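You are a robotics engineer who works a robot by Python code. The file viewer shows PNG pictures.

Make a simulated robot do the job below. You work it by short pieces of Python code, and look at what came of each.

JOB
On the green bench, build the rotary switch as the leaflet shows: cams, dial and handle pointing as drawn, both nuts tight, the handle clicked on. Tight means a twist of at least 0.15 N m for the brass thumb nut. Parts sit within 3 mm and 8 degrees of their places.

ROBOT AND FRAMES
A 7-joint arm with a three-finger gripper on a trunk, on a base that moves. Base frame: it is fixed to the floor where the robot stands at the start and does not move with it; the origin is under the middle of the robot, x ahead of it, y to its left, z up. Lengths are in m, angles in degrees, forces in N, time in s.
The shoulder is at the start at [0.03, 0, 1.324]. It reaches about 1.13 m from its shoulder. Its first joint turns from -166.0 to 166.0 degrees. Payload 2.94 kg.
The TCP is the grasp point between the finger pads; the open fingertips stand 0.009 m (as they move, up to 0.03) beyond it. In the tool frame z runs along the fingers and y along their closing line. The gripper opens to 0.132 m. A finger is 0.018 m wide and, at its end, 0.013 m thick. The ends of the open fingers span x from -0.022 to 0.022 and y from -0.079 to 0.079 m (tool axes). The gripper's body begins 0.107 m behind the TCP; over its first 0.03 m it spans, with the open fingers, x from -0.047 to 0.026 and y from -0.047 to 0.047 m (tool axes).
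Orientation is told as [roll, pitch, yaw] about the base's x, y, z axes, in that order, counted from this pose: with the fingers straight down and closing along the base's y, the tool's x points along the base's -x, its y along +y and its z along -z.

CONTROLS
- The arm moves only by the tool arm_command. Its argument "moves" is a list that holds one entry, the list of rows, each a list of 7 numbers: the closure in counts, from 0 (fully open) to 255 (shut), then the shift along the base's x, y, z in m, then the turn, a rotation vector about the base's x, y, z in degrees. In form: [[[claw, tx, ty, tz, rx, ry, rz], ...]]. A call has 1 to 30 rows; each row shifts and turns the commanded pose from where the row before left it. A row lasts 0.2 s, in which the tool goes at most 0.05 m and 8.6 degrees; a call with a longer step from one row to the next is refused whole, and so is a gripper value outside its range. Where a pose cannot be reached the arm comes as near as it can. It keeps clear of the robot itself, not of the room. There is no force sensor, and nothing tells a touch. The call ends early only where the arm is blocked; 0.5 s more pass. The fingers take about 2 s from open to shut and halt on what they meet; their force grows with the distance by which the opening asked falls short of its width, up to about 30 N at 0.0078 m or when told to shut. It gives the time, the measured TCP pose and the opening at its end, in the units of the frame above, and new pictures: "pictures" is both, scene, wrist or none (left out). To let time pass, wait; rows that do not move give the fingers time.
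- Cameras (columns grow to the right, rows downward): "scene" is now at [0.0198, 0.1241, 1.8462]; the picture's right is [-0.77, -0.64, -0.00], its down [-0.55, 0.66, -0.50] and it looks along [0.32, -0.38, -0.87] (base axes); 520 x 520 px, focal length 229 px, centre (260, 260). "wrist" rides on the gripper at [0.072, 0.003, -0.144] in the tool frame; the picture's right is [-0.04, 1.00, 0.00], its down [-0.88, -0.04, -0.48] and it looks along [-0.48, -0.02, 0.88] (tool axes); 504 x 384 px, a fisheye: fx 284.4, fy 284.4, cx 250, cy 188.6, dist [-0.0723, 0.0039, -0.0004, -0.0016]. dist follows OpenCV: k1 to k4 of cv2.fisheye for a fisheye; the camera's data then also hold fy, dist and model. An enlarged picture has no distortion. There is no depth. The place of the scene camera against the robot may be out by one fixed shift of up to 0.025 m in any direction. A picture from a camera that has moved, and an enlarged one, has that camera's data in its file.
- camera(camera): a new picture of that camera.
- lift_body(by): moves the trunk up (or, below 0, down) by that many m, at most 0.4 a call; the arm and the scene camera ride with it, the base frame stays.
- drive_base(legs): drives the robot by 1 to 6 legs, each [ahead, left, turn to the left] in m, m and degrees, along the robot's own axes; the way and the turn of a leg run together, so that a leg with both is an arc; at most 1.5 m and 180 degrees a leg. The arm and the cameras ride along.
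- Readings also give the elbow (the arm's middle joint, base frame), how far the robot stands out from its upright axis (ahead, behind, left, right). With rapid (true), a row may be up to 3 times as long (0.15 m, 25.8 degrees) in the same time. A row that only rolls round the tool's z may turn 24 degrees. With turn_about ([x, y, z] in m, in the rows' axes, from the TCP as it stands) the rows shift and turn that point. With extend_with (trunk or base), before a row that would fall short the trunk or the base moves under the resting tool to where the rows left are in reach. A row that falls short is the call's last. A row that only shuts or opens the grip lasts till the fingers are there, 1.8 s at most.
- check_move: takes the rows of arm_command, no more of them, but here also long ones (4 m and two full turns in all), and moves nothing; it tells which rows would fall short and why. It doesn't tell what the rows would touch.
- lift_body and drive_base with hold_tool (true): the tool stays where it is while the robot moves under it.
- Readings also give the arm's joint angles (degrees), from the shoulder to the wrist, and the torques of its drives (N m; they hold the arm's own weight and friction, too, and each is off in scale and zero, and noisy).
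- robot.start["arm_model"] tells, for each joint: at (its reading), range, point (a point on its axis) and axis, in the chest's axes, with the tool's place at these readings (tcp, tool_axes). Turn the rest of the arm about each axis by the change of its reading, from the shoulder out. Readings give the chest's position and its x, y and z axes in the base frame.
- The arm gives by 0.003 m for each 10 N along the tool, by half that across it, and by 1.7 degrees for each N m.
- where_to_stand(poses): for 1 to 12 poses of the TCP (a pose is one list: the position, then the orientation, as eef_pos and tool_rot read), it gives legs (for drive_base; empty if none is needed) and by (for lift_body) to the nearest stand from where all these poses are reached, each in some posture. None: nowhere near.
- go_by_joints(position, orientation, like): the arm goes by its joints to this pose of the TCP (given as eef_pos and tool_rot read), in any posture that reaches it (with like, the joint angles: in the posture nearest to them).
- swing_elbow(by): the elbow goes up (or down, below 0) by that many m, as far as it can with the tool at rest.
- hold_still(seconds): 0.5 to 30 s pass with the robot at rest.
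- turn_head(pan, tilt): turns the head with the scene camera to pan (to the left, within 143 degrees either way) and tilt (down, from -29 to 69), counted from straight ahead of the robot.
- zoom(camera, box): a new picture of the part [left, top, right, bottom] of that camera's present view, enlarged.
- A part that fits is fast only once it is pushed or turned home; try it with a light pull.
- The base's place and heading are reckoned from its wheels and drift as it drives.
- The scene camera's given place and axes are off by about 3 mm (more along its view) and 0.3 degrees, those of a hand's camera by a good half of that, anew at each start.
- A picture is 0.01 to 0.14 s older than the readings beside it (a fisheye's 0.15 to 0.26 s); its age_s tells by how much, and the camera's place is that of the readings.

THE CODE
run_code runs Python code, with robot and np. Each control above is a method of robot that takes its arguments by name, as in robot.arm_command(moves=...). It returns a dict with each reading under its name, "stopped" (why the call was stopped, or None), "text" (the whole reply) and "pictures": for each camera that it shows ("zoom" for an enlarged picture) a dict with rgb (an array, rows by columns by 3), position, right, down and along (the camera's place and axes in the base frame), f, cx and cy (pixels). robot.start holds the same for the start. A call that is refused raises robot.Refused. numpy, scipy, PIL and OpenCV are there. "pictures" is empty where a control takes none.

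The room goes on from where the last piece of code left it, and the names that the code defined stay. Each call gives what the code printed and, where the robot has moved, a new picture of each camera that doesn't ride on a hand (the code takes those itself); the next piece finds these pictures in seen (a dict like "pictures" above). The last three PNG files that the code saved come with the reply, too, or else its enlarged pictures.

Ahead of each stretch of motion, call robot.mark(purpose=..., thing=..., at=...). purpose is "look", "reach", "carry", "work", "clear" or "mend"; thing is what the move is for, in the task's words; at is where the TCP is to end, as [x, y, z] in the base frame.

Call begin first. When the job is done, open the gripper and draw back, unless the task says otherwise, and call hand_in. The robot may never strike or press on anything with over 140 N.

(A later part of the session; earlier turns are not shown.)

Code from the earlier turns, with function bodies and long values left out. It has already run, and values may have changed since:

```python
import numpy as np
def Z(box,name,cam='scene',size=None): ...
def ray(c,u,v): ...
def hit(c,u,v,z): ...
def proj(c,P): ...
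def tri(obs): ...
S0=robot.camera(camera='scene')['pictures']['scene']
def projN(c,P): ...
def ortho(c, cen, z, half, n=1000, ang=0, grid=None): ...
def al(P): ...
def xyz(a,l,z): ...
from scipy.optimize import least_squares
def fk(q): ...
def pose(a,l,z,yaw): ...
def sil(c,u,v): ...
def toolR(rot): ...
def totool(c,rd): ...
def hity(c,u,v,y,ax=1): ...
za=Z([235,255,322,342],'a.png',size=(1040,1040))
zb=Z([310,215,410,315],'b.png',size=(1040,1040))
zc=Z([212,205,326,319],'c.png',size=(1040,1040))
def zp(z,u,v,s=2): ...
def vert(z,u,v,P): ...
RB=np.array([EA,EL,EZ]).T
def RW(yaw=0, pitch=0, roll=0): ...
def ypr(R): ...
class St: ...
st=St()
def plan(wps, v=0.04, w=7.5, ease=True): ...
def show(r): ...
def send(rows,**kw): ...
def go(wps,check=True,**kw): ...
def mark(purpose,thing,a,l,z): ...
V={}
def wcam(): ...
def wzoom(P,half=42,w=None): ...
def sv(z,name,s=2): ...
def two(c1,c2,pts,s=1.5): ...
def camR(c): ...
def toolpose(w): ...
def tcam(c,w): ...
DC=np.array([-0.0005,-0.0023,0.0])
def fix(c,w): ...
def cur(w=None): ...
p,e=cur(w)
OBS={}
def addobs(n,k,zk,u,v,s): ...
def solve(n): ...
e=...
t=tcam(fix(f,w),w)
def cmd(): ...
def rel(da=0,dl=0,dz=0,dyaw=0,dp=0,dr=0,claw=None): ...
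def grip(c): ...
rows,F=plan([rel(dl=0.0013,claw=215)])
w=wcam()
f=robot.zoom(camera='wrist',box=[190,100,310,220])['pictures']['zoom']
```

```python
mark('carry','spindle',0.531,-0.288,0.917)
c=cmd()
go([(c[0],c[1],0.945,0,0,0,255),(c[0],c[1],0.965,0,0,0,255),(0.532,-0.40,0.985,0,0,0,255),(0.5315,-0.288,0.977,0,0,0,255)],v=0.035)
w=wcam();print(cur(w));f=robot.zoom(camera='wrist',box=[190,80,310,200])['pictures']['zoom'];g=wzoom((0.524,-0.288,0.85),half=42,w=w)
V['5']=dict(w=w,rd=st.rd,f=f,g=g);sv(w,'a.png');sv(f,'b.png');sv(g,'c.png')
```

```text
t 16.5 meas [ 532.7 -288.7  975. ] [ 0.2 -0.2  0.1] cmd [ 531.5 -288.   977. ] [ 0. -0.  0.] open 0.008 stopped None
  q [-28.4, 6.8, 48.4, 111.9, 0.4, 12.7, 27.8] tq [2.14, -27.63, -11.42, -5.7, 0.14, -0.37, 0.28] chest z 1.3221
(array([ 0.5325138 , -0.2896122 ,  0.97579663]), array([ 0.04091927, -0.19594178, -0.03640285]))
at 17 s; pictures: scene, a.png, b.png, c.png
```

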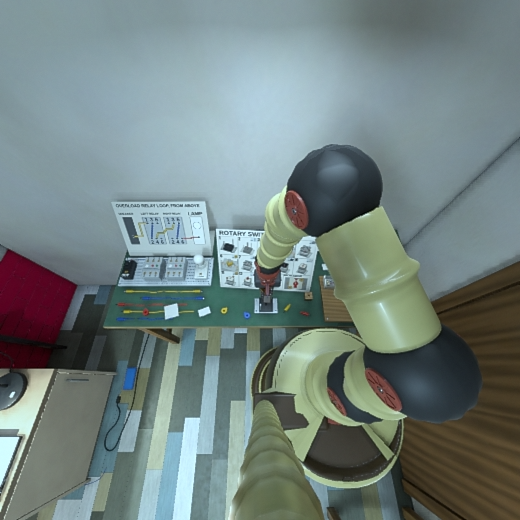

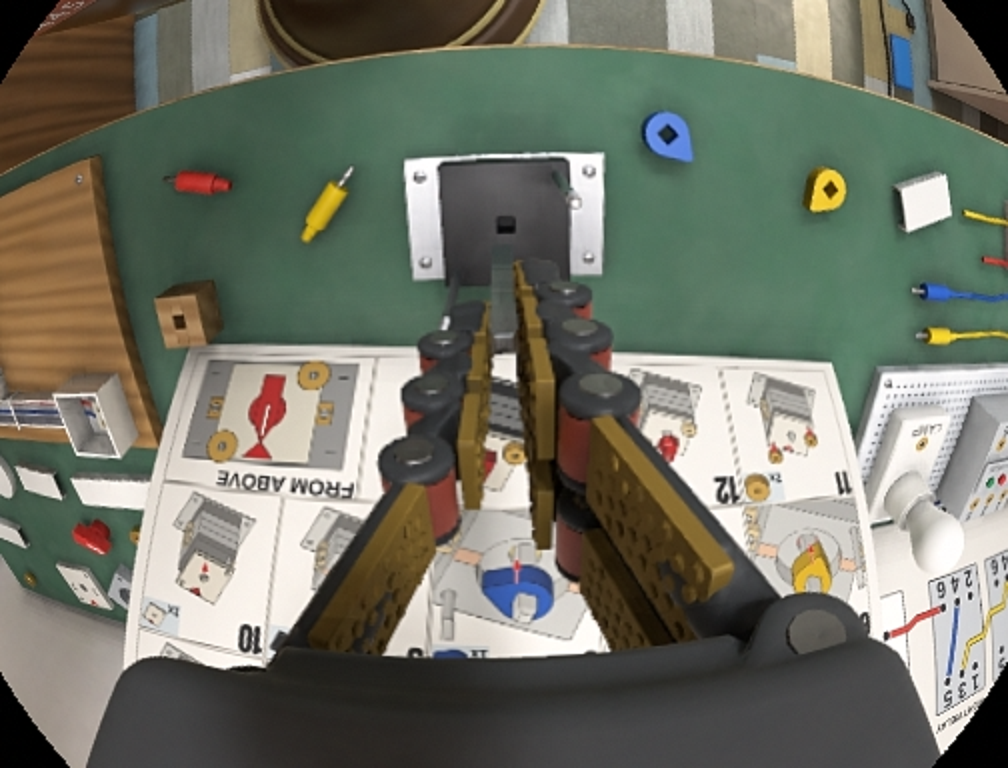

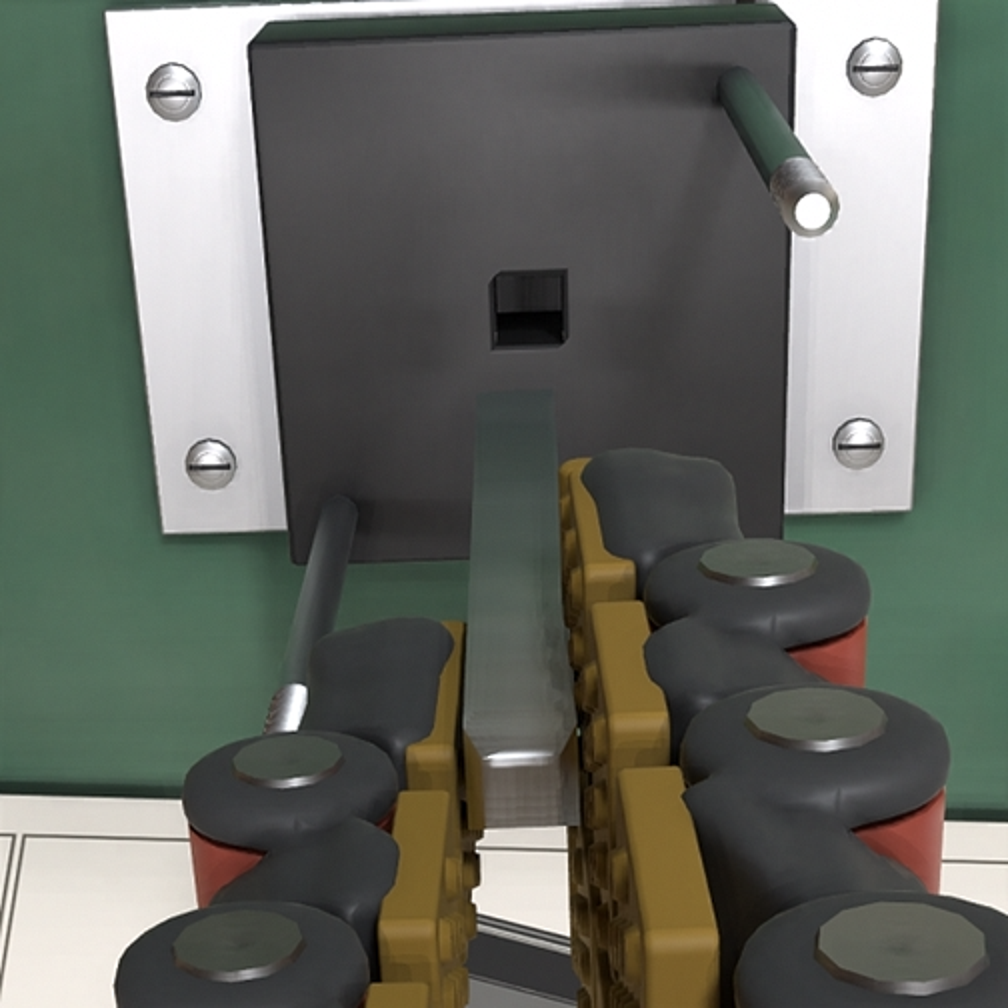

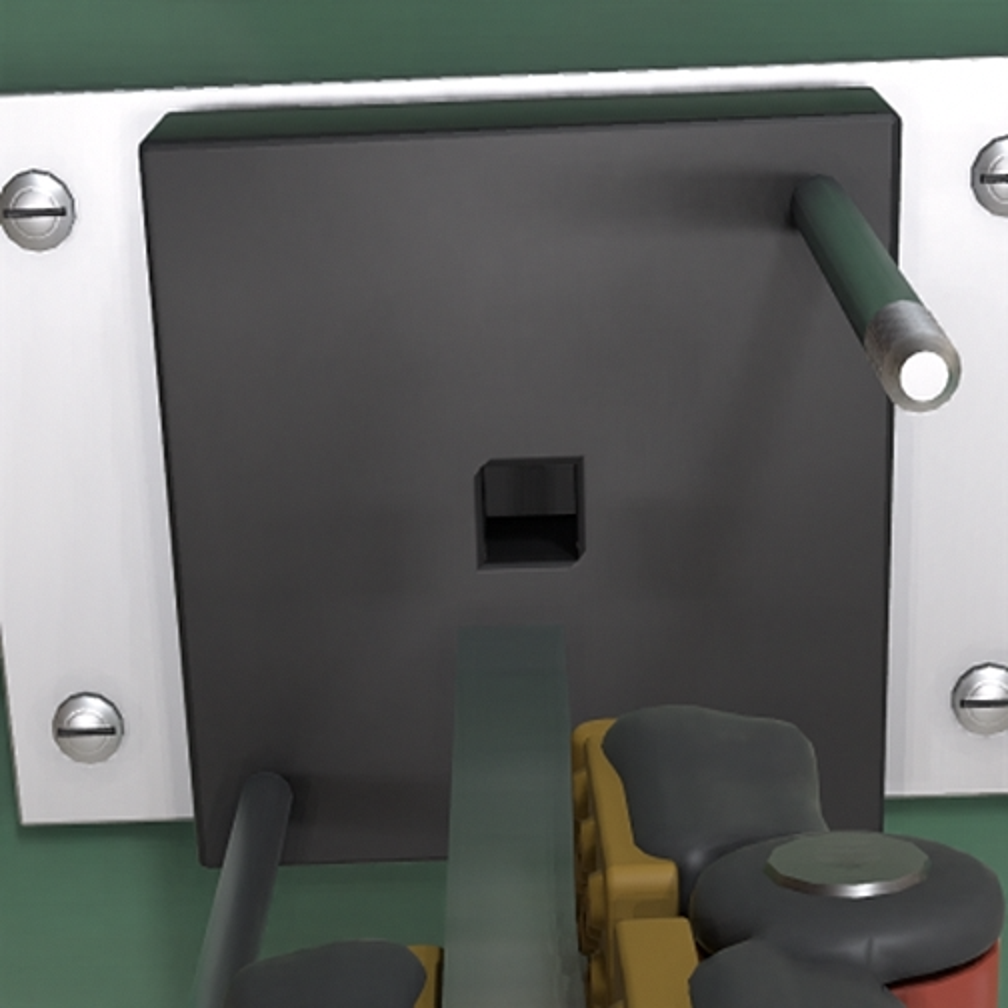

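```python
for n,(u,v) in dict(hole=(530,513),t1=(140,149),t4=(901,118),t2=(199,867),rod1=(924,376)).items(): addobs(n,'5','g',u,v,2)
for n,(u,v) in dict(p3=(162,533),p4=(911,511),p1=(106,12)).items(): addobs(n,'5','f',u,v,2)
for n in ['hole','t1','t2','rod1','p1','p3']: P,e=solve(n);print(n,(P*1000).round(1),e)
gb=fix(g,w)
for zz in (0.845,0.847):
    print(zz,[(al(hit(*zp(gb,u,v),zz))*1000).round(1) for u,v in [(140,149),(901,118),(199,867),(475,461),(584,456),(586,564),(476,570)]])
t=tcam(gb,w)
for x in (0.0097,0.0107,0.0117):
    print(x,[(hity(*zp(t,u,v),x,0)*1000).round(2) for u,v in [(457,630),(566,626),(447,900),(575,900)]])
t4=tcam(fix(V['4']['f'],V['4']['w']),V['4']['w'])
print('at block top',[(hity(*zp(t4,u,v),0.9161-0.851,2)*1000).round(2) for u,v in [(472,266),(556,262)]])
print('top before/after',(hity(*zp(t4,524,622),-0.0065,2)*1000).round(2),(hity(*zp(tcam(fix(f,w),w),523,793),-0.0065,2)*1000).round(2))
p,R=toolpose(w);H=hit(*zp(gb,530,513),0.8465);print('hole in tool',(R.T@(H-p)*1000).round(2),al(H))
```

```text
hole [ 524.4 -287.7  846.4] [0.0009, 0.0003, 0.0011, 0.001]
t1 [ 492.6 -319.5  845.9] [0.0011, 0.0006, 0.0013, 0.0007]
t2 [ 555.8 -319.8  847. ] [0.0007, 0.0008, 0.0012, 0.001]
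rod1 [ 499.  -263.   923.5] [0.0004, 0.0004, 0.0006]
p1 [ 490.3 -339.6  823.8] [0.0007, 0.0003, 0.0008, 0.0008]
p3 [ 558.1 -340.1  825.2] [0.0007, 0.0004, 0.001, 0.001]
0.845 [array([ 492. , -319.7,  845. ]), array([ 492.3, -255.5,  845. ]), array([ 555.4, -320.3,  845. ]), array([ 519. , -292.6,  845. ]), array([ 519. , -282.9,  845. ]), array([ 528.5, -283. ,  845. ]), array([ 528.6, -292.9,  845. ])]
0.847 [array([ 491.8, -319.4,  847. ]), array([ 492. , -255.7,  847. ]), array([ 554.8, -320. ,  847. ]), array([ 518.6, -292.5,  847. ]), array([ 518.6, -283. ,  847. ]), array([ 528., -283.,  847.]), array([ 528.1, -292.9,  847. ])]
0.0097 [array([ 9.7 , -4.13, 87.54]), array([ 9.7 ,  4.21, 87.36]), array([ 9.7 , -4.05, 27.61]), array([ 9.7 ,  3.52, 26.71])]
0.0107 [array([10.7 , -4.04, 83.81]), array([10.7 ,  4.17, 83.63]), array([10.7 , -3.96, 24.84]), array([10.7 ,  3.49, 23.96])]
0.0117 [array([11.7 , -3.95, 80.09]), array([11.7 ,  4.12, 79.91]), array([11.7 , -3.88, 22.08]), array([11.7 ,  3.46, 21.22])]
at block top [array([10.93, -4.15, 65.1 ]), array([10.97,  3.84, 65.1 ])]
top before/after [ 7.05  0.09 -6.5 ] [ 6.91  0.04 -6.5 ]
hole in tool [  8.64   1.83 129.33] [ 0.52342637 -0.28787376  0.8465    ]
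at 17 s; pictures: none, as the robot has not moved
```

```python
ZB=0.845
H=hit(*zp(gb,530,513),ZB);Sb=p+R@np.array([0.00695,0,0.085]);d=al(H-Sb);print(d*1000)
go([rel(d[0],d[1],d[2]+0.02),rel(d[0],d[1],d[2]+0.005)],v=0.02)
w=wcam();print(cur(w));g=wzoom((0.524,-0.288,0.85),half=42,w=w);V['6']=dict(w=w,rd=st.rd,g=g);sv(g,'a.png')
```

```text
[ -1.50499768   1.7985117  -45.82091304]
t 17.6 meas [ 531.2 -285.5  936.9] [ 0.1 -0.2  0.1] cmd [ 530.  -286.2  936.2] [ 0. -0.  0.] open 0.008 stopped None
  q [-28.9, 11.5, 51.1, 108.7, 0.9, 8.6, 27.8] tq [1.05, -26.97, -10.9, -4.14, 0.23, -0.43, 0.13] chest z 1.3222
(array([ 0.53095339, -0.28692757,  0.9368117 ]), array([ 0.05210082, -0.17973805,  0.04349346]))
at 18 s; pictures: scene, a.png
```

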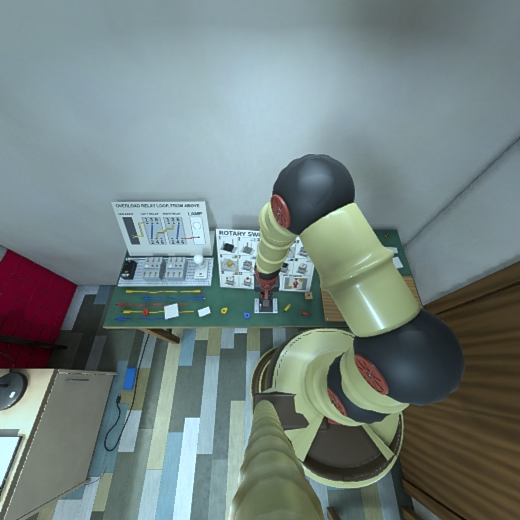

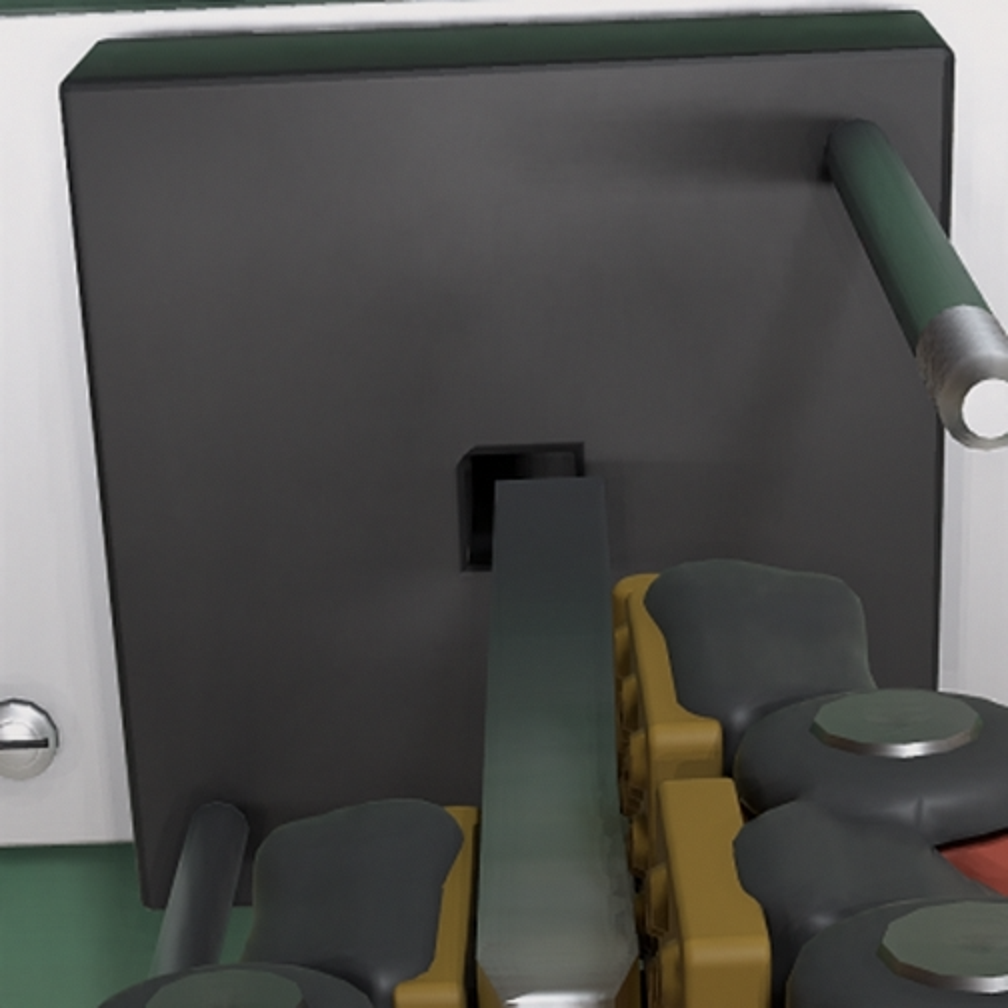

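```python
gb=fix(g,w);p,R=toolpose(w)
print([(al(hit(*zp(gb,u,v),ZB))*1000).round(1) for u,v in [(60,90),(953,47),(142,908),(458,448),(585,442),(461,572)]])
t=tcam(gb,w);print([(hity(*zp(t,u,v),.01095,0)*1000).round(2) for u,v in [(495,481),(604,477)]])
print(al(p+R@np.array([0.00695,0,0.085]))*1000)
w2=wcam();g2=wzoom((0.524,-0.288,0.85),half=42,w=w2);print(cur(w2),w['age_s'],w2['age_s'],np.abs(g2['rgb'].astype(int)-g['rgb']).mean());sv(g2,'a.png')
```

```text
[array([ 492.6, -320.9,  845. ]), array([ 492.4, -257. ,  845. ]), array([ 555.7, -321.4,  845. ]), array([ 519.5, -293.8,  845. ]), array([ 519.4, -284.2,  845. ]), array([ 529., -294.,  845.])]
[array([10.95, -4.  , 83.01]), array([10.95,  3.96, 82.84])]
[ 523.73671849 -286.86960753  851.83394353]
(array([ 0.53095339, -0.28692757,  0.9368117 ]), array([ 0.05210082, -0.17973805,  0.04349346])) 0.167 0.167 8.326228793986731
at 18 s; pictures: a.png
```

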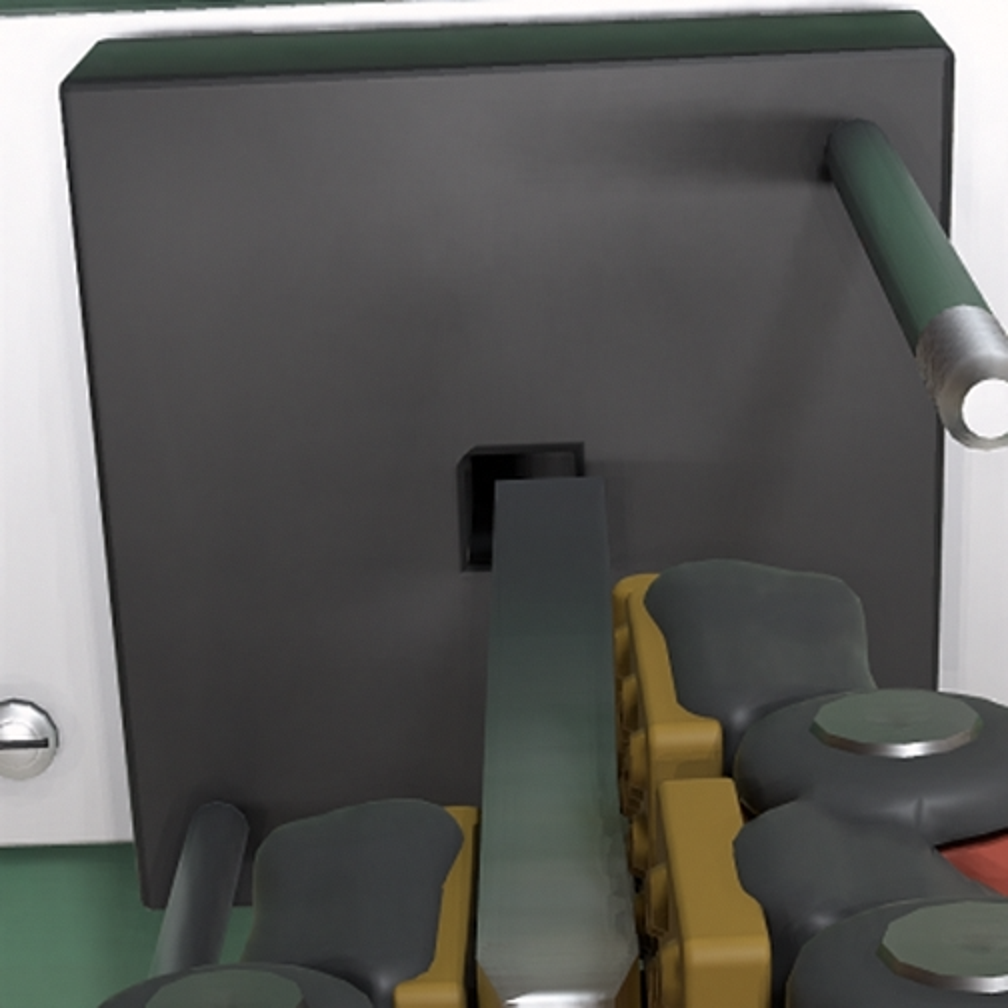

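```python
go([rel(0.0005,-0.0022,-0.004)])
w=wcam();print(cur(w));g=wzoom((0.524,-0.288,0.85),half=42,w=w);V['7']=dict(w=w,rd=st.rd,g=g);sv(g,'a.png')
```

```text
t 18.2 meas [ 530.9 -287.8  935.8] [-0.  -0.3  0.4] cmd [ 530.5 -288.4  932.2] [ 0. -0.  0.] open 0.008 stopped None
  q [-28.2, 11.6, 51.2, 108.4, 3.9, 8.6, 24.2] tq [1.68, -20.43, -7.72, -3.71, -0.03, -0.39, 0.04] chest z 1.3225
(array([ 0.53235574, -0.28830837,  0.93490229]), array([ 0.18198548, -0.32770353,  0.46657094]))
at 18 s; pictures: scene, a.png
```

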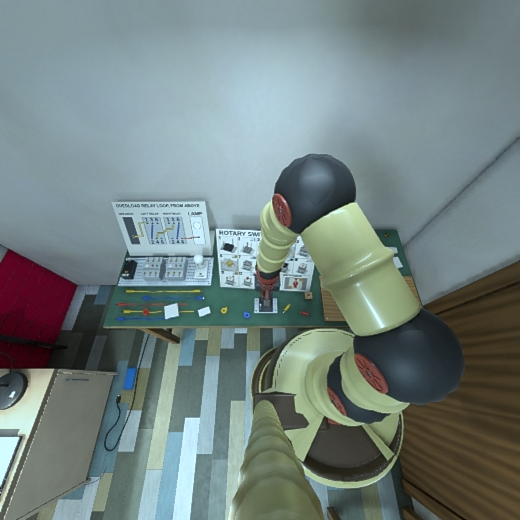

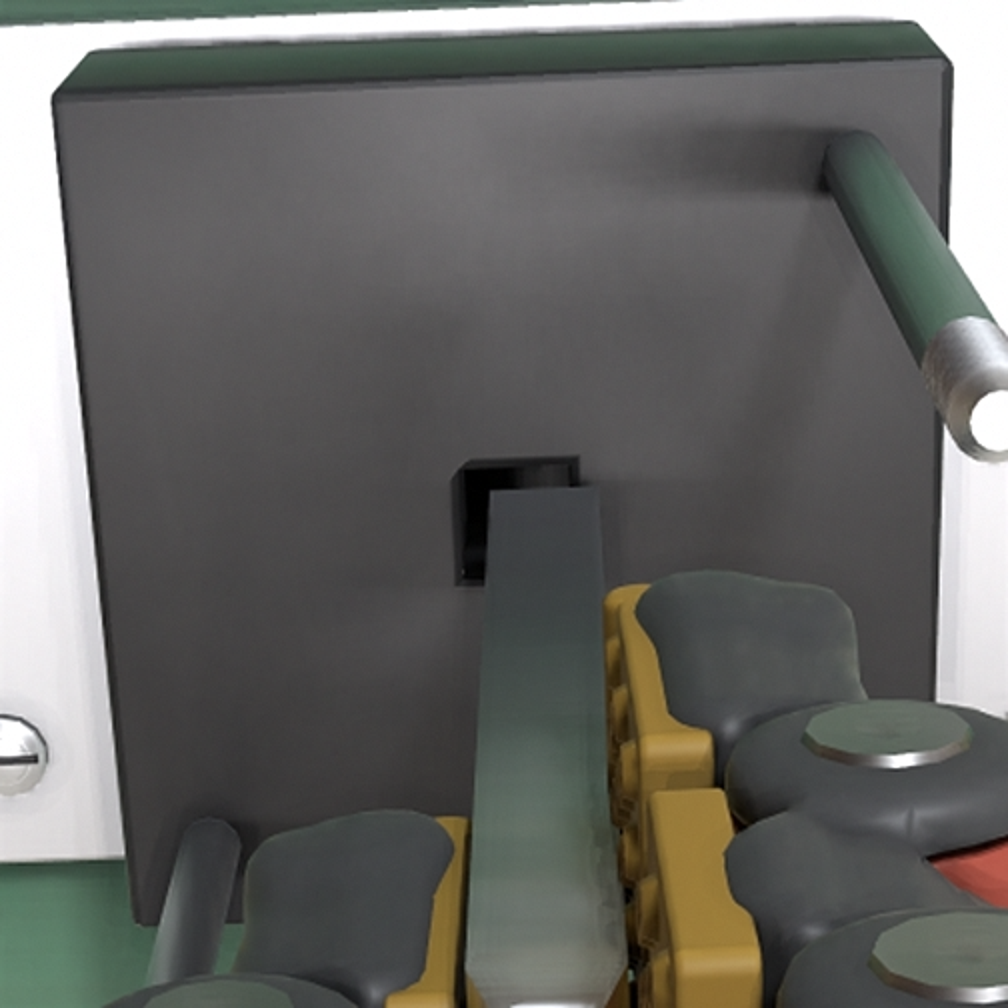

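```python
go([rel(0,0,0.0055)])
w=wcam();print(cur(w));g=wzoom((0.524,-0.288,0.85),half=42,w=w);V['8']=dict(w=w,rd=st.rd,g=g);sv(g,'a.png')
```

```text
t 18.8 meas [ 531.  -289.4  937. ] [ 0.2 -0.2  0.1] cmd [ 530.5 -288.4  937.7] [ 0. -0.  0.] open 0.008 stopped None
  q [-28.5, 11.4, 51.2, 108.9, 0.8, 8.4, 27.6] tq [0.72, -29.75, -11.99, -4.76, 0.29, -0.45, 0.05] chest z 1.3231
(array([ 0.53048956, -0.29021158,  0.93526591]), array([ 0.10124066, -0.21907142, -0.01260627]))
at 19 s; pictures: scene, a.png
```

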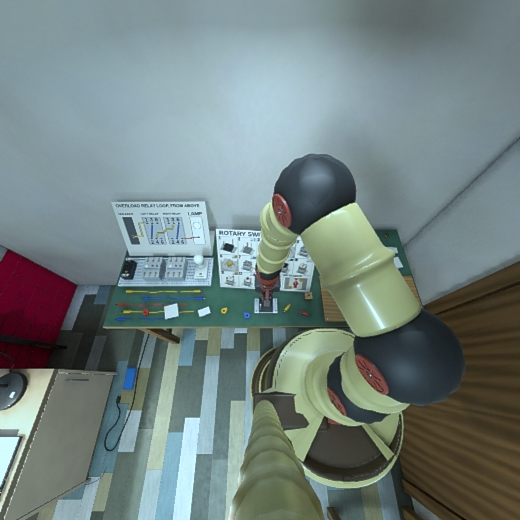

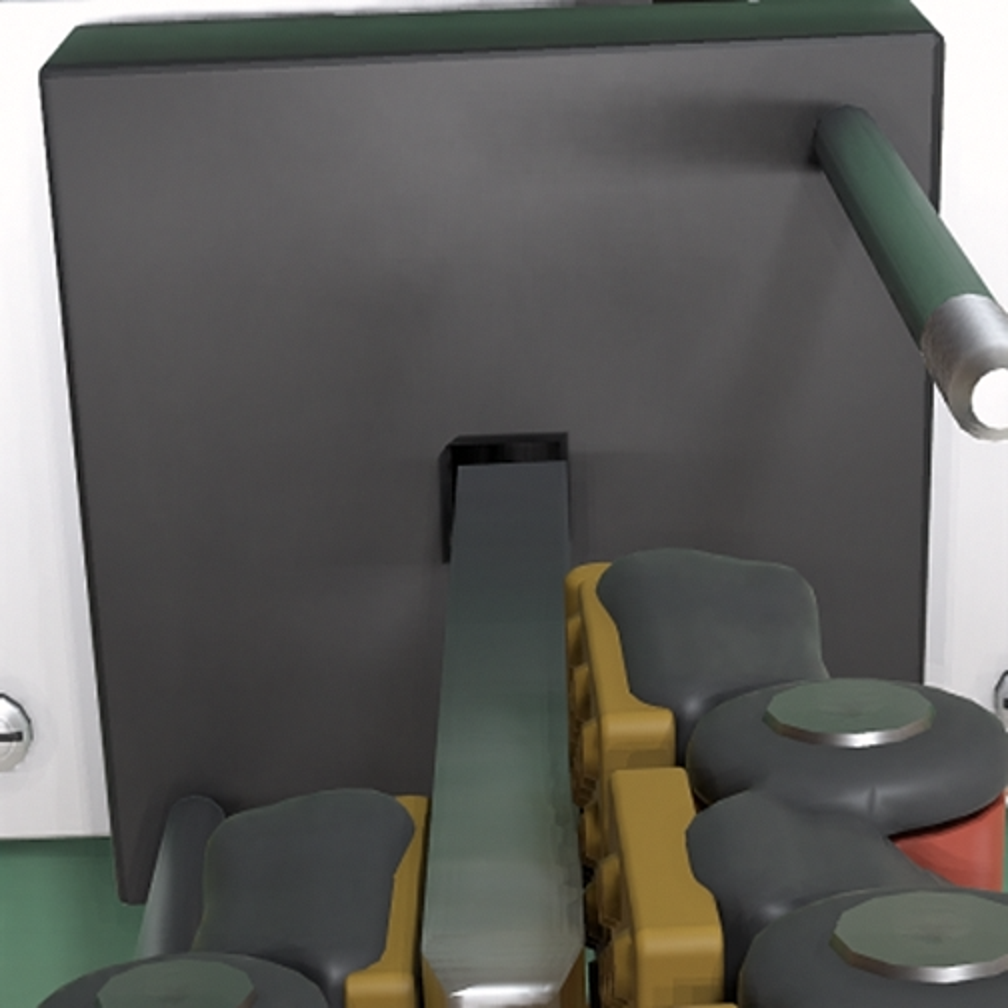

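```python
go([rel(0,-0.0003,-0.016)],v=0.006)
w=wcam();print(cur(w));g=wzoom((0.524,-0.288,0.85),half=42,w=w);V['9']=dict(w=w,rd=st.rd,g=g);sv(g,'a.png')
```

```text
t 19.9 meas [ 530.9 -288.7  919.9] [ 0.2 -0.1  0.2] cmd [ 530.5 -288.7  921.7] [ 0. -0.  0.] open 0.008 stopped None
  q [-28.5, 13.5, 52.2, 107.3, 1.3, 6.8, 27.1] tq [0.59, -29.3, -10.91, -4.58, 0.28, -0.5, 0.18] chest z 1.3232
(array([ 0.53150974, -0.28902457,  0.92049342]), array([ 0.12862806, -0.1953449 ,  0.02252245]))
at 20 s; pictures: scene, a.png
```

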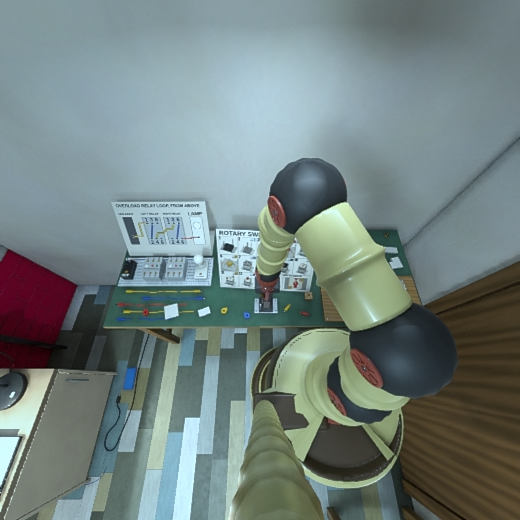

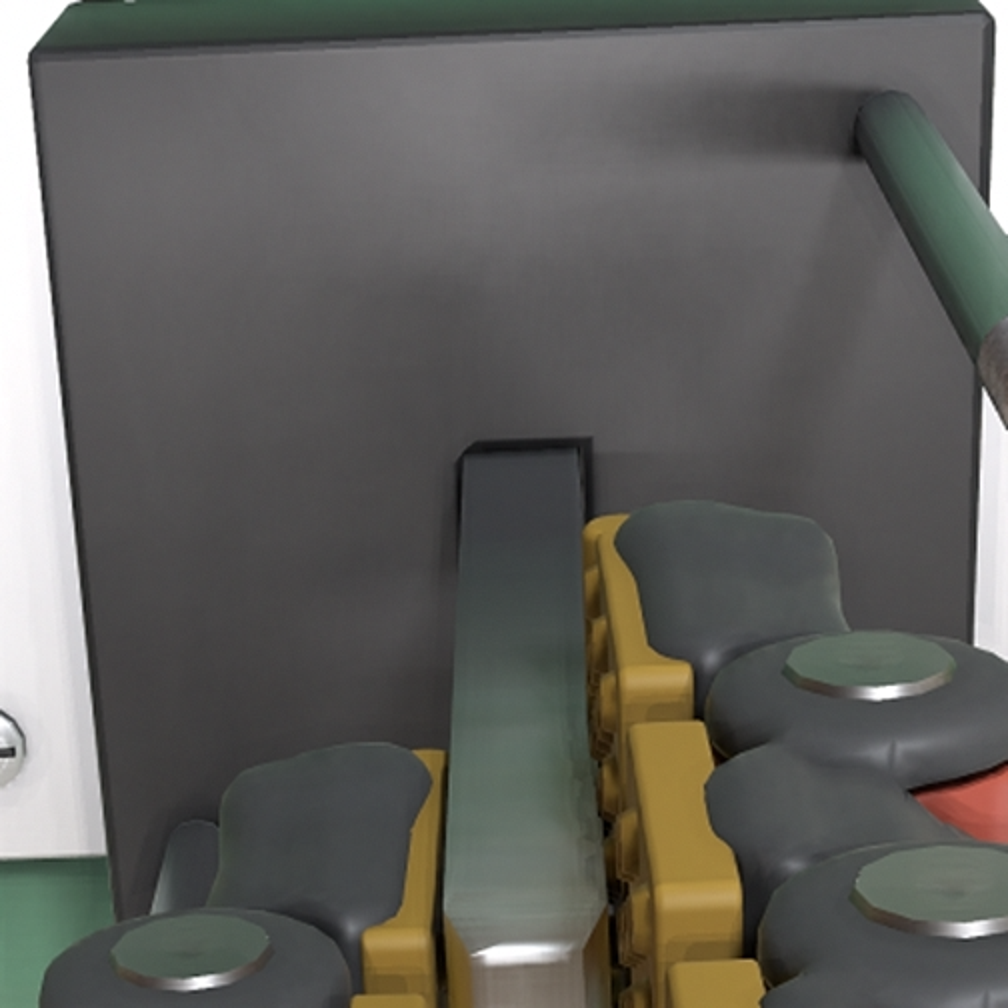

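```python
go([rel(0,0,-0.0055)],v=0.006);print(cur())
w=wcam();g=wzoom((0.524,-0.288,0.85),half=42,w=w);V['10']=dict(w=w,rd=st.rd,g=g);sv(g,'a.png')
```

```text
t 20.4 meas [ 531.8 -288.5  919.2] [ 0.1 -0.3  0. ] cmd [ 530.5 -288.7  916.2] [ 0. -0.  0.] open 0.008 stopped None
  q [-28.5, 13.9, 52.2, 106.9, 1.4, 7.0, 26.9] tq [2.04, -23.76, -9.38, -3.41, 0.27, -0.68, 0.21] chest z 1.3244
(array([ 0.53129702, -0.28875935,  0.91832402]), array([ 0.22026596, -0.2560419 , -0.0789709 ]))
at 20 s; pictures: scene, a.png
```

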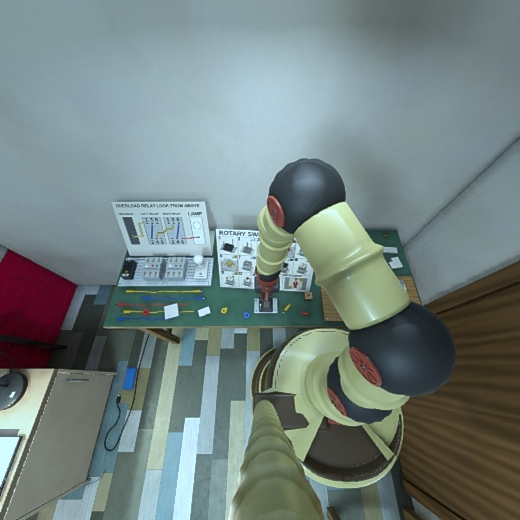

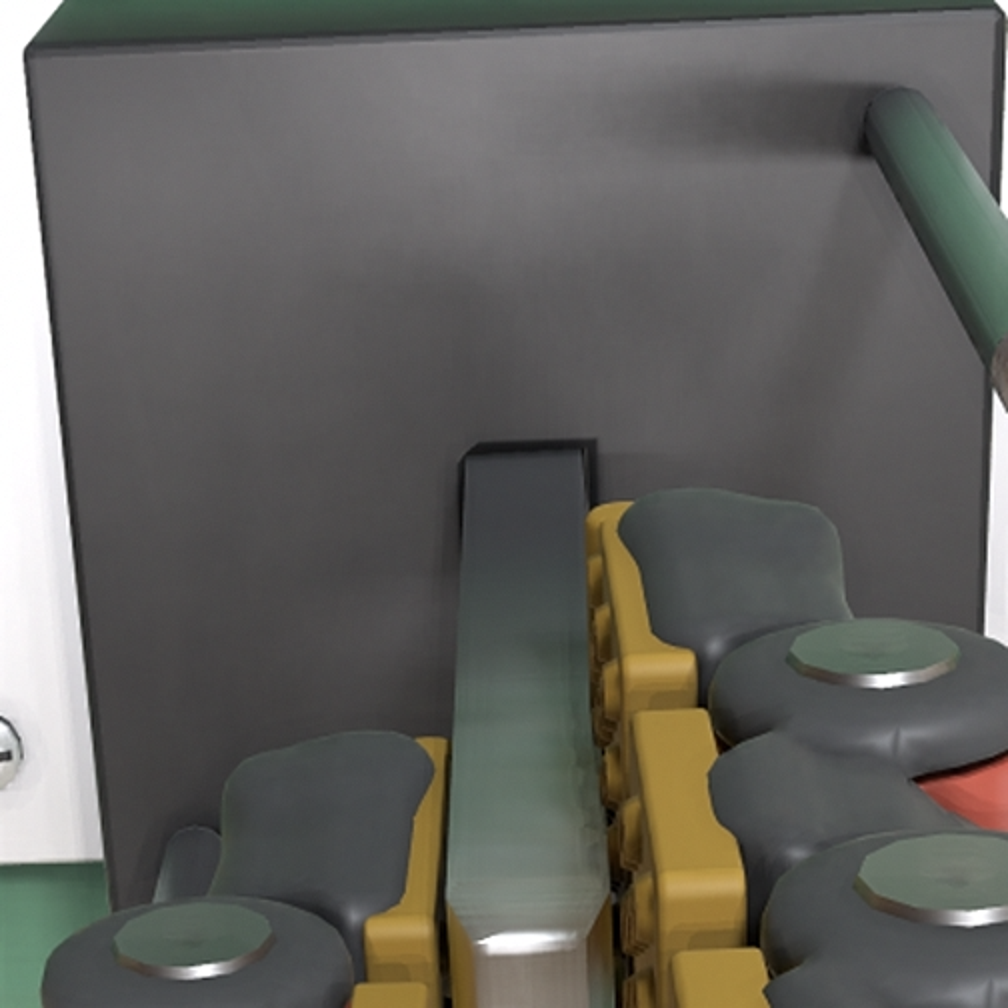

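```python
known=[((274,503),(556.3,-256.6,845)),((440,503),(556.3,-320.6,845)),((274,665),(492.3,-256.6,845)),((443,665),(492.3,-320.6,845)),((357,581),(524.3,-288.6,845)),((819,436),(579.2,-468.3,850)),((914,518),(546.8,-500.9,850)),((900,411),(562.8,-484.6,922.5)),((288,586),(499.3,-263.6,923)),((429,450),(549.3,-313.6,923)),((222,687),(490.3,-236.6,824)),((496,686),(490.3,-340.6,824))]
def shifted(c,s): d=dict(c);d['position']=c['position']+s;return d
def res(s): return np.concatenate([projN(shifted(za,s),[RB@np.array(P)/1000])[0]-np.array(zp(za,*uv)[1:]) for uv,P in known])
o=least_squares(res,np.zeros(3));SS=o.x;print(al(SS)*1000,np.abs(o.fun).round(1))
zbs=shifted(zb,SS)
def hb(c,u,v,z,s=2): return (al(hit(*zp(c,u,v,s),z))*1000).round(1)
for n,pts,h in [('wafer',[(304,183),(411,255),(334,333),(228,260),(307,199),(334,317)],.838),('dial',[(434,196),(559,190),(594,294),(465,303),(513,244)],.831),('nuts',[(790,199),(222,431)],.832),('handle',[(320,398),(412,420)],.85),('back',[(600,148),(895,147)],.823)]:
    print(n,[hb(zbs,u,v,h) for u,v in pts])
zcs=shifted(zc,SS);print('leaf',hb(zcs,70,745,.823),hb(zcs,880,786,.823))
S0f=shifted(S0,SS)
for n,a,b in [('TL',(223.1,192),(24,214)),('TR',(302.5,168.1),(971,257))]:
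    P,e=tri([(S0f,*a),zp(zcs,*b)]);print(n,al(P),e)
```

```text
[-11.27133572  11.79681813  13.49671873] [0.3 0.8 0.3 0.9 0.6 0.2 0.4 0.  0.1 0.5 0.3 1.7 0.7 0.8 1.  0.8 1.2 0.7
 0.3 0.6 0.6 0.6 1.  0.4]
wafer [array([ 918.3, -692.4,  838. ]), array([ 874. , -739.5,  838. ]), array([ 827.9, -692.6,  838. ]), array([ 871.2, -646.2,  838. ]), array([ 908.4, -692.4,  838. ]), array([ 837.2, -694.2,  838. ])]
dial [array([ 914.8, -761.3,  831. ]), array([ 918.4, -826.8,  831. ]), array([ 854.7, -831. ,  831. ]), array([ 849.6, -764.7,  831. ]), array([ 885. , -796.2,  831. ])]
nuts [array([ 911.7, -944.4,  832. ]), array([ 775.5, -630.7,  832. ])]
handle [array([ 783.8, -674.6,  850. ]), array([ 771.4, -716.9,  850. ])]
back [array([ 950.6, -858.5,  823. ]), array([  950.7, -1014.2,   823. ])]
leaf [616.  -72.3 823. ] [ 592.1 -497.2  823. ]
TL [ 0.77041291 -0.08018785  1.08260109] [0.0004, 0.0004]
TR [ 0.74597932 -0.50634057  1.08129704] [0.0009, 0.0009]
at 20 s; pictures: none, as the robot has not moved
```

```python
mark('clear','spindle',0.5305,-0.2887,0.99)
send([[205,0,0,0,0,0,0]])
mark('reach','contact wafer',0.87,-0.69,0.855)
c=cmd()
wps=[(c[0],c[1],0.965,0,0,0,205),(0.54,-0.33,1.01,0,0,0,190),(0.60,-0.58,1.04,0,0,0,130),(0.80,-0.66,1.06,0,0,0,90)]
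go(wps,v=0.045);print(st.chk)
w=wcam();print(cur(w));V['11']=dict(w=w,rd=st.rd,g=wzoom((0.87,-0.69,0.838),half=42,w=w),h=wzoom((0.87,-0.35,0.83),half=70,w=w))
sv(w,'a.png');sv(V['11']['g'],'b.png');sv(V['11']['h'],'c.png')
```

```text
t 21.4 meas [ 530.6 -288.   915.2] [ 0.1 -0.3 -0.1] cmd [ 530.5 -288.7  916.2] [ 0. -0.  0.] open 0.0255 stopped None
  q [-28.5, 14.3, 52.4, 106.7, 1.2, 6.7, 27.1] tq [1.62, -29.45, -11.48, -4.59, 0.16, -0.31, 0.11] chest z 1.3231
t 25.5 meas [ 801.1 -661.6 1059.6] [ 0.1 -0.2  0.2] cmd [ 800. -660. 1060.] [ 0. -0.  0.] open 0.0844 stopped None
  q [18.3, 26.7, 30.6, 80.4, 0.3, 42.2, -18.6] tq [2.14, -43.33, -15.56, -13.35, 0.24, -0.34, 0.09] chest z 1.3231
every row is in reach
(array([ 0.80202131, -0.66196234,  1.05810282]), array([-0.01074814, -0.25997005,  0.17187049]))
at 25 s; pictures: scene, a.png, b.png, c.png
```

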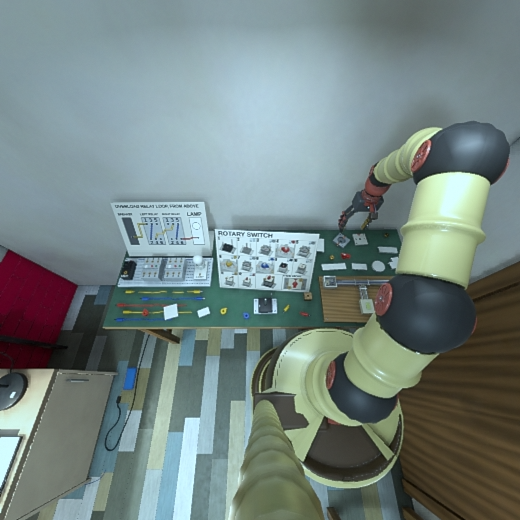

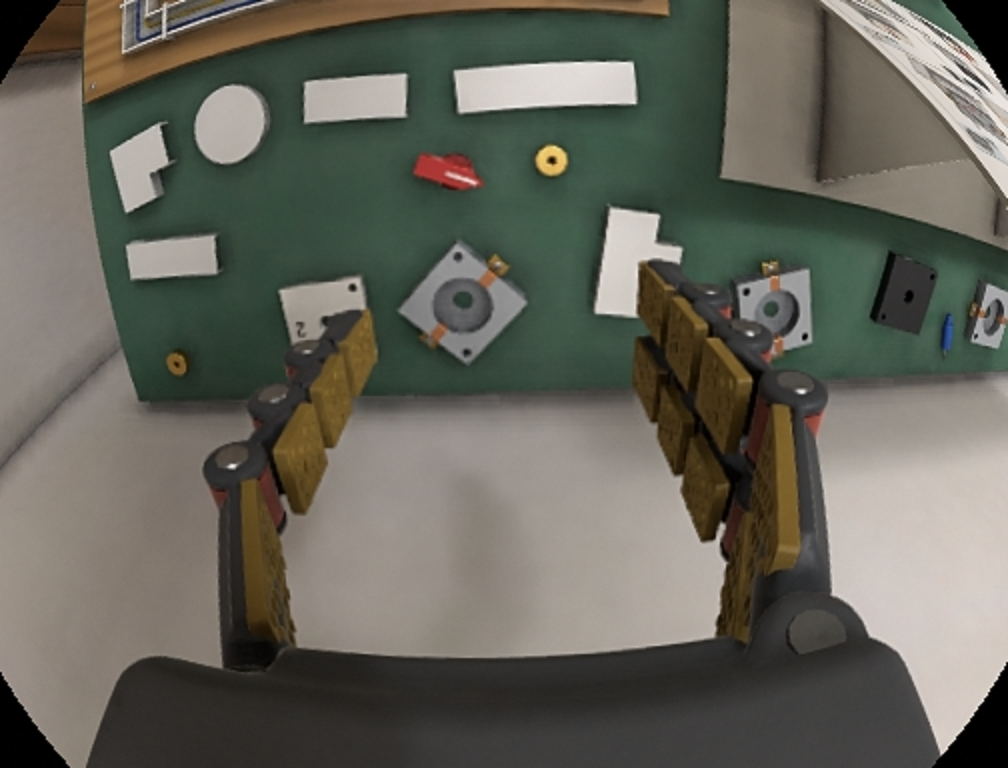

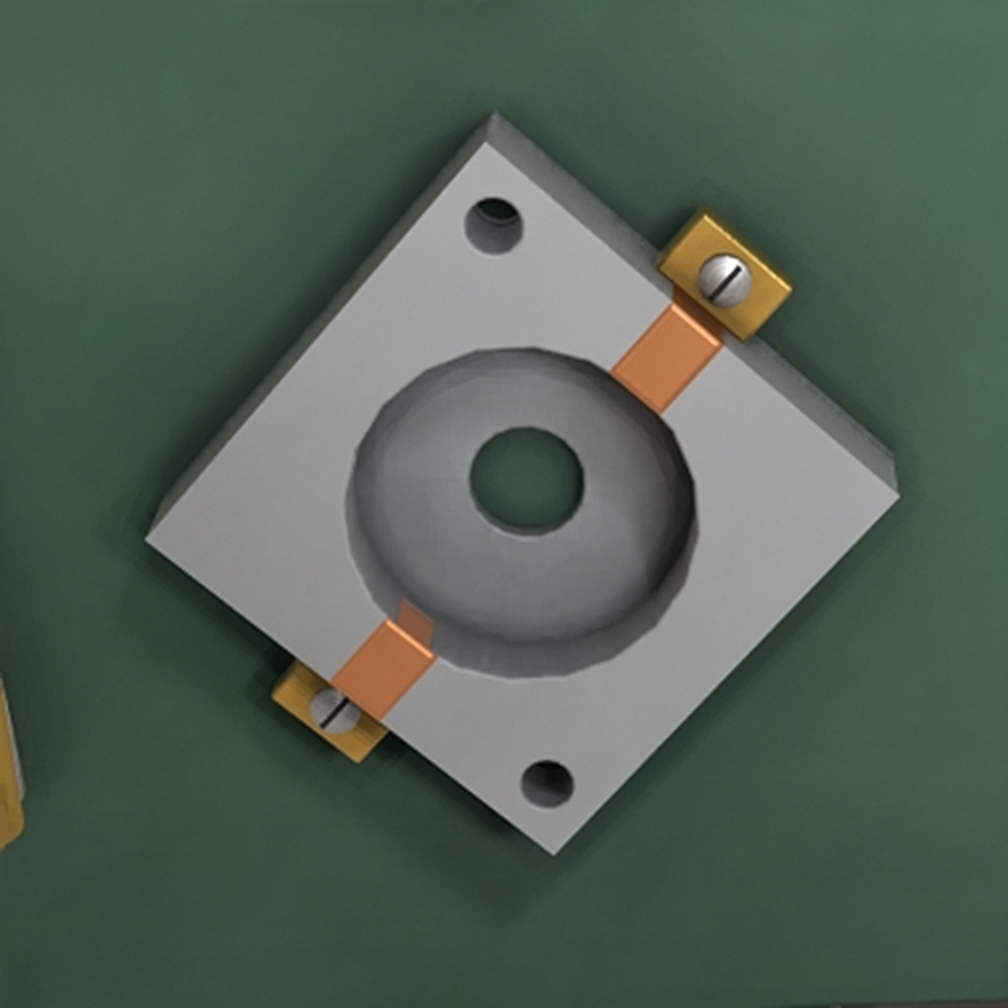

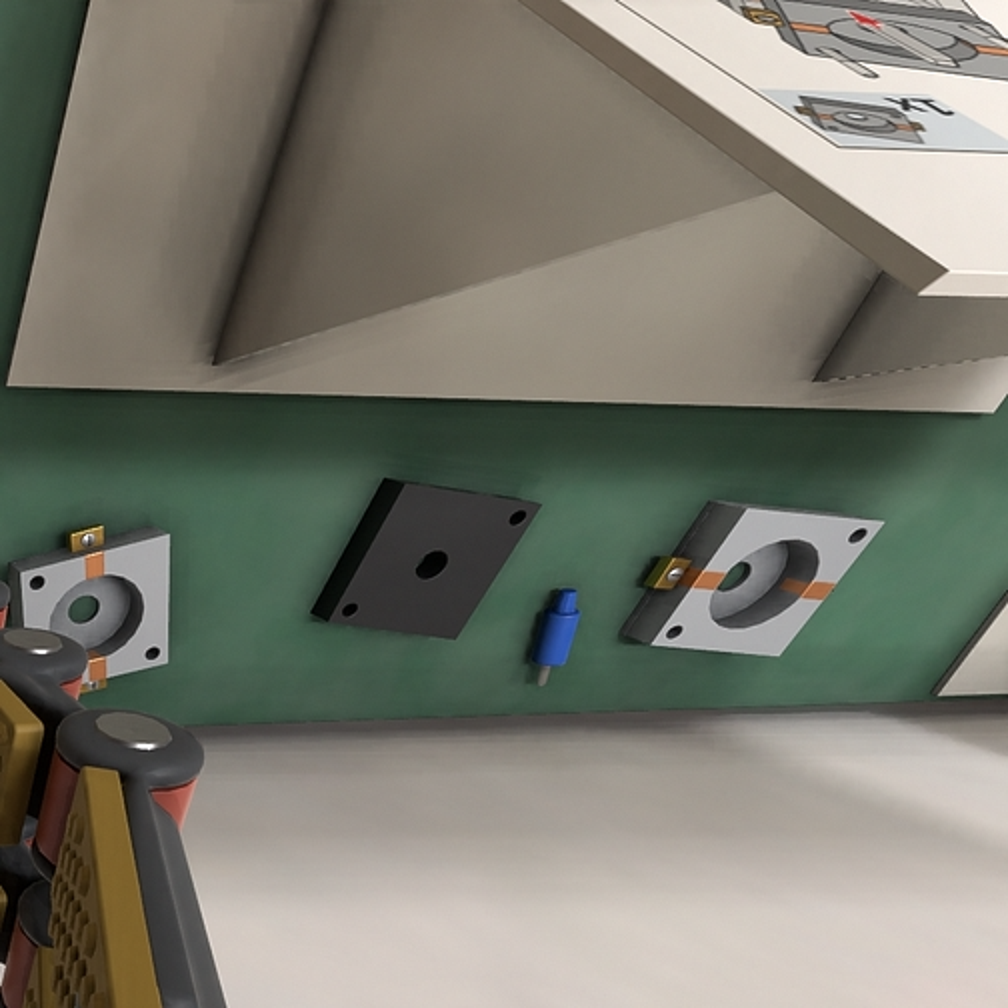

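```python
v=V['11'];g=fix(v['g'],w);h=fix(v['h'],w);wb=fix(w,w)
def sq(c,pts,z,s=2):
    P=np.array([hb(c,u,v_,z,s) for u,v_ in pts])[:,:2];cen=P.mean(0);E=np.roll(P,-1,0)-P
    ang=np.degrees(np.arctan2(E[:,1],E[:,0]));a4=np.degrees(np.angle(np.exp(4j*np.radians(ang)).mean()))/4
    print('cen',cen.round(1),'sides',np.linalg.norm(E,axis=1).round(1),'ang',round(a4,2));return cen,a4
for z_ in (.836,.840): sq(g,[(487,141),(900,496),(554,855),(145,539)],z_)
print(vert(g,496,111,hit(*zp(g,487,141),.838)))
print('holes',hb(g,494,226,.838),hb(g,547,784,.838),'dia',hb(g,464,226,.838)-hb(g,524,226,.838),'recess',hb(g,346,500,.838)-hb(g,698,500,.838),'ch',hb(g,470,480,.826)-hb(g,584,480,.826))
sq(h,[(19,567),(170,533),(168,663),(25,694)],.838);sq(h,[(402,482),(541,503),(456,639),(327,620)],.833);sq(h,[(746,508),(884,520),(779,656),(651,645)],.838)
print('plug',hb(h,568,590,.827),hb(h,541,684,.827),'foot',hb(h,8,386,.825),hb(h,992,412,.825),'back',hb(h,300,722,.823),hb(h,900,703,.823),'otherleaf',hb(h,937,694,.823))
print('top',tri([zp(h,946,270),zp(zcs,971,257)]), al(tri([zp(h,946,270),zp(zcs,971,257)])[0]))
print('nuts',hb(wb,551,160,.832),hb(wb,176,363,.832),'corner',hb(wb,139,402,.823),'T',[hb(wb,u,v_,.835) for u,v_ in [(610,206),(594,313),(660,213),(682,246)]])
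v['nut2']=wzoom((0.773,-0.66,0.835),half=42,w=w);v['nut1']=wzoom((0.9,-0.92,0.83),half=42,w=w)
sv(v['nut2'],'a.png');sv(v['nut1'],'b.png')
```

```text
cen [ 870.5 -691.7] sides [64.2 64.3 64.4 64.6] ang -44.12
cen [ 869.  -691.4] sides [63.5 63.6 63.6 63.7] ang -44.14
[ 0.8246 -0.692   0.8244]
holes [ 834.3 -692.1  838. ] [ 905.1 -691.1  838. ] dia [-0.3 -6.8  0. ] recess [ -1.9 -41.8   0. ] ch [ -0.6 -14.    0. ]
cen [ 880.7 -454.6] sides [64.5 64.5 65.9 65.1] ang 12.12
cen [ 863.7 -306. ] sides [65.2 64.4 65.3 63.8] ang -10.11
cen [ 878.6 -156.6] sides [63.5 64.5 63.9 64.1] ang -7.05
plug [ 881.5 -231.   827. ] [ 930.4 -221.2  827. ] foot [ 781.  -505.4  825. ] [809.5 -86.2 825. ] back [ 949.  -329.6  823. ] [951.4 -30.4 823. ] otherleaf [947.  -15.1 823. ]
top (array([ 0.48082539, -0.75409295,  1.08983549]), [0.0017, 0.0017]) [ 0.73901242 -0.5036962   1.08983549]
nuts [ 770.5 -628.7  832. ] [ 902.9 -941.4  832. ] corner [  944.7 -1010.    823. ] T [array([ 801.8, -590.3,  835. ]), array([ 878.9, -600.4,  835. ]), array([ 806.2, -555.2,  835. ]), array([ 829.6, -538.1,  835. ])]
at 25 s; pictures: a.png, b.png
```

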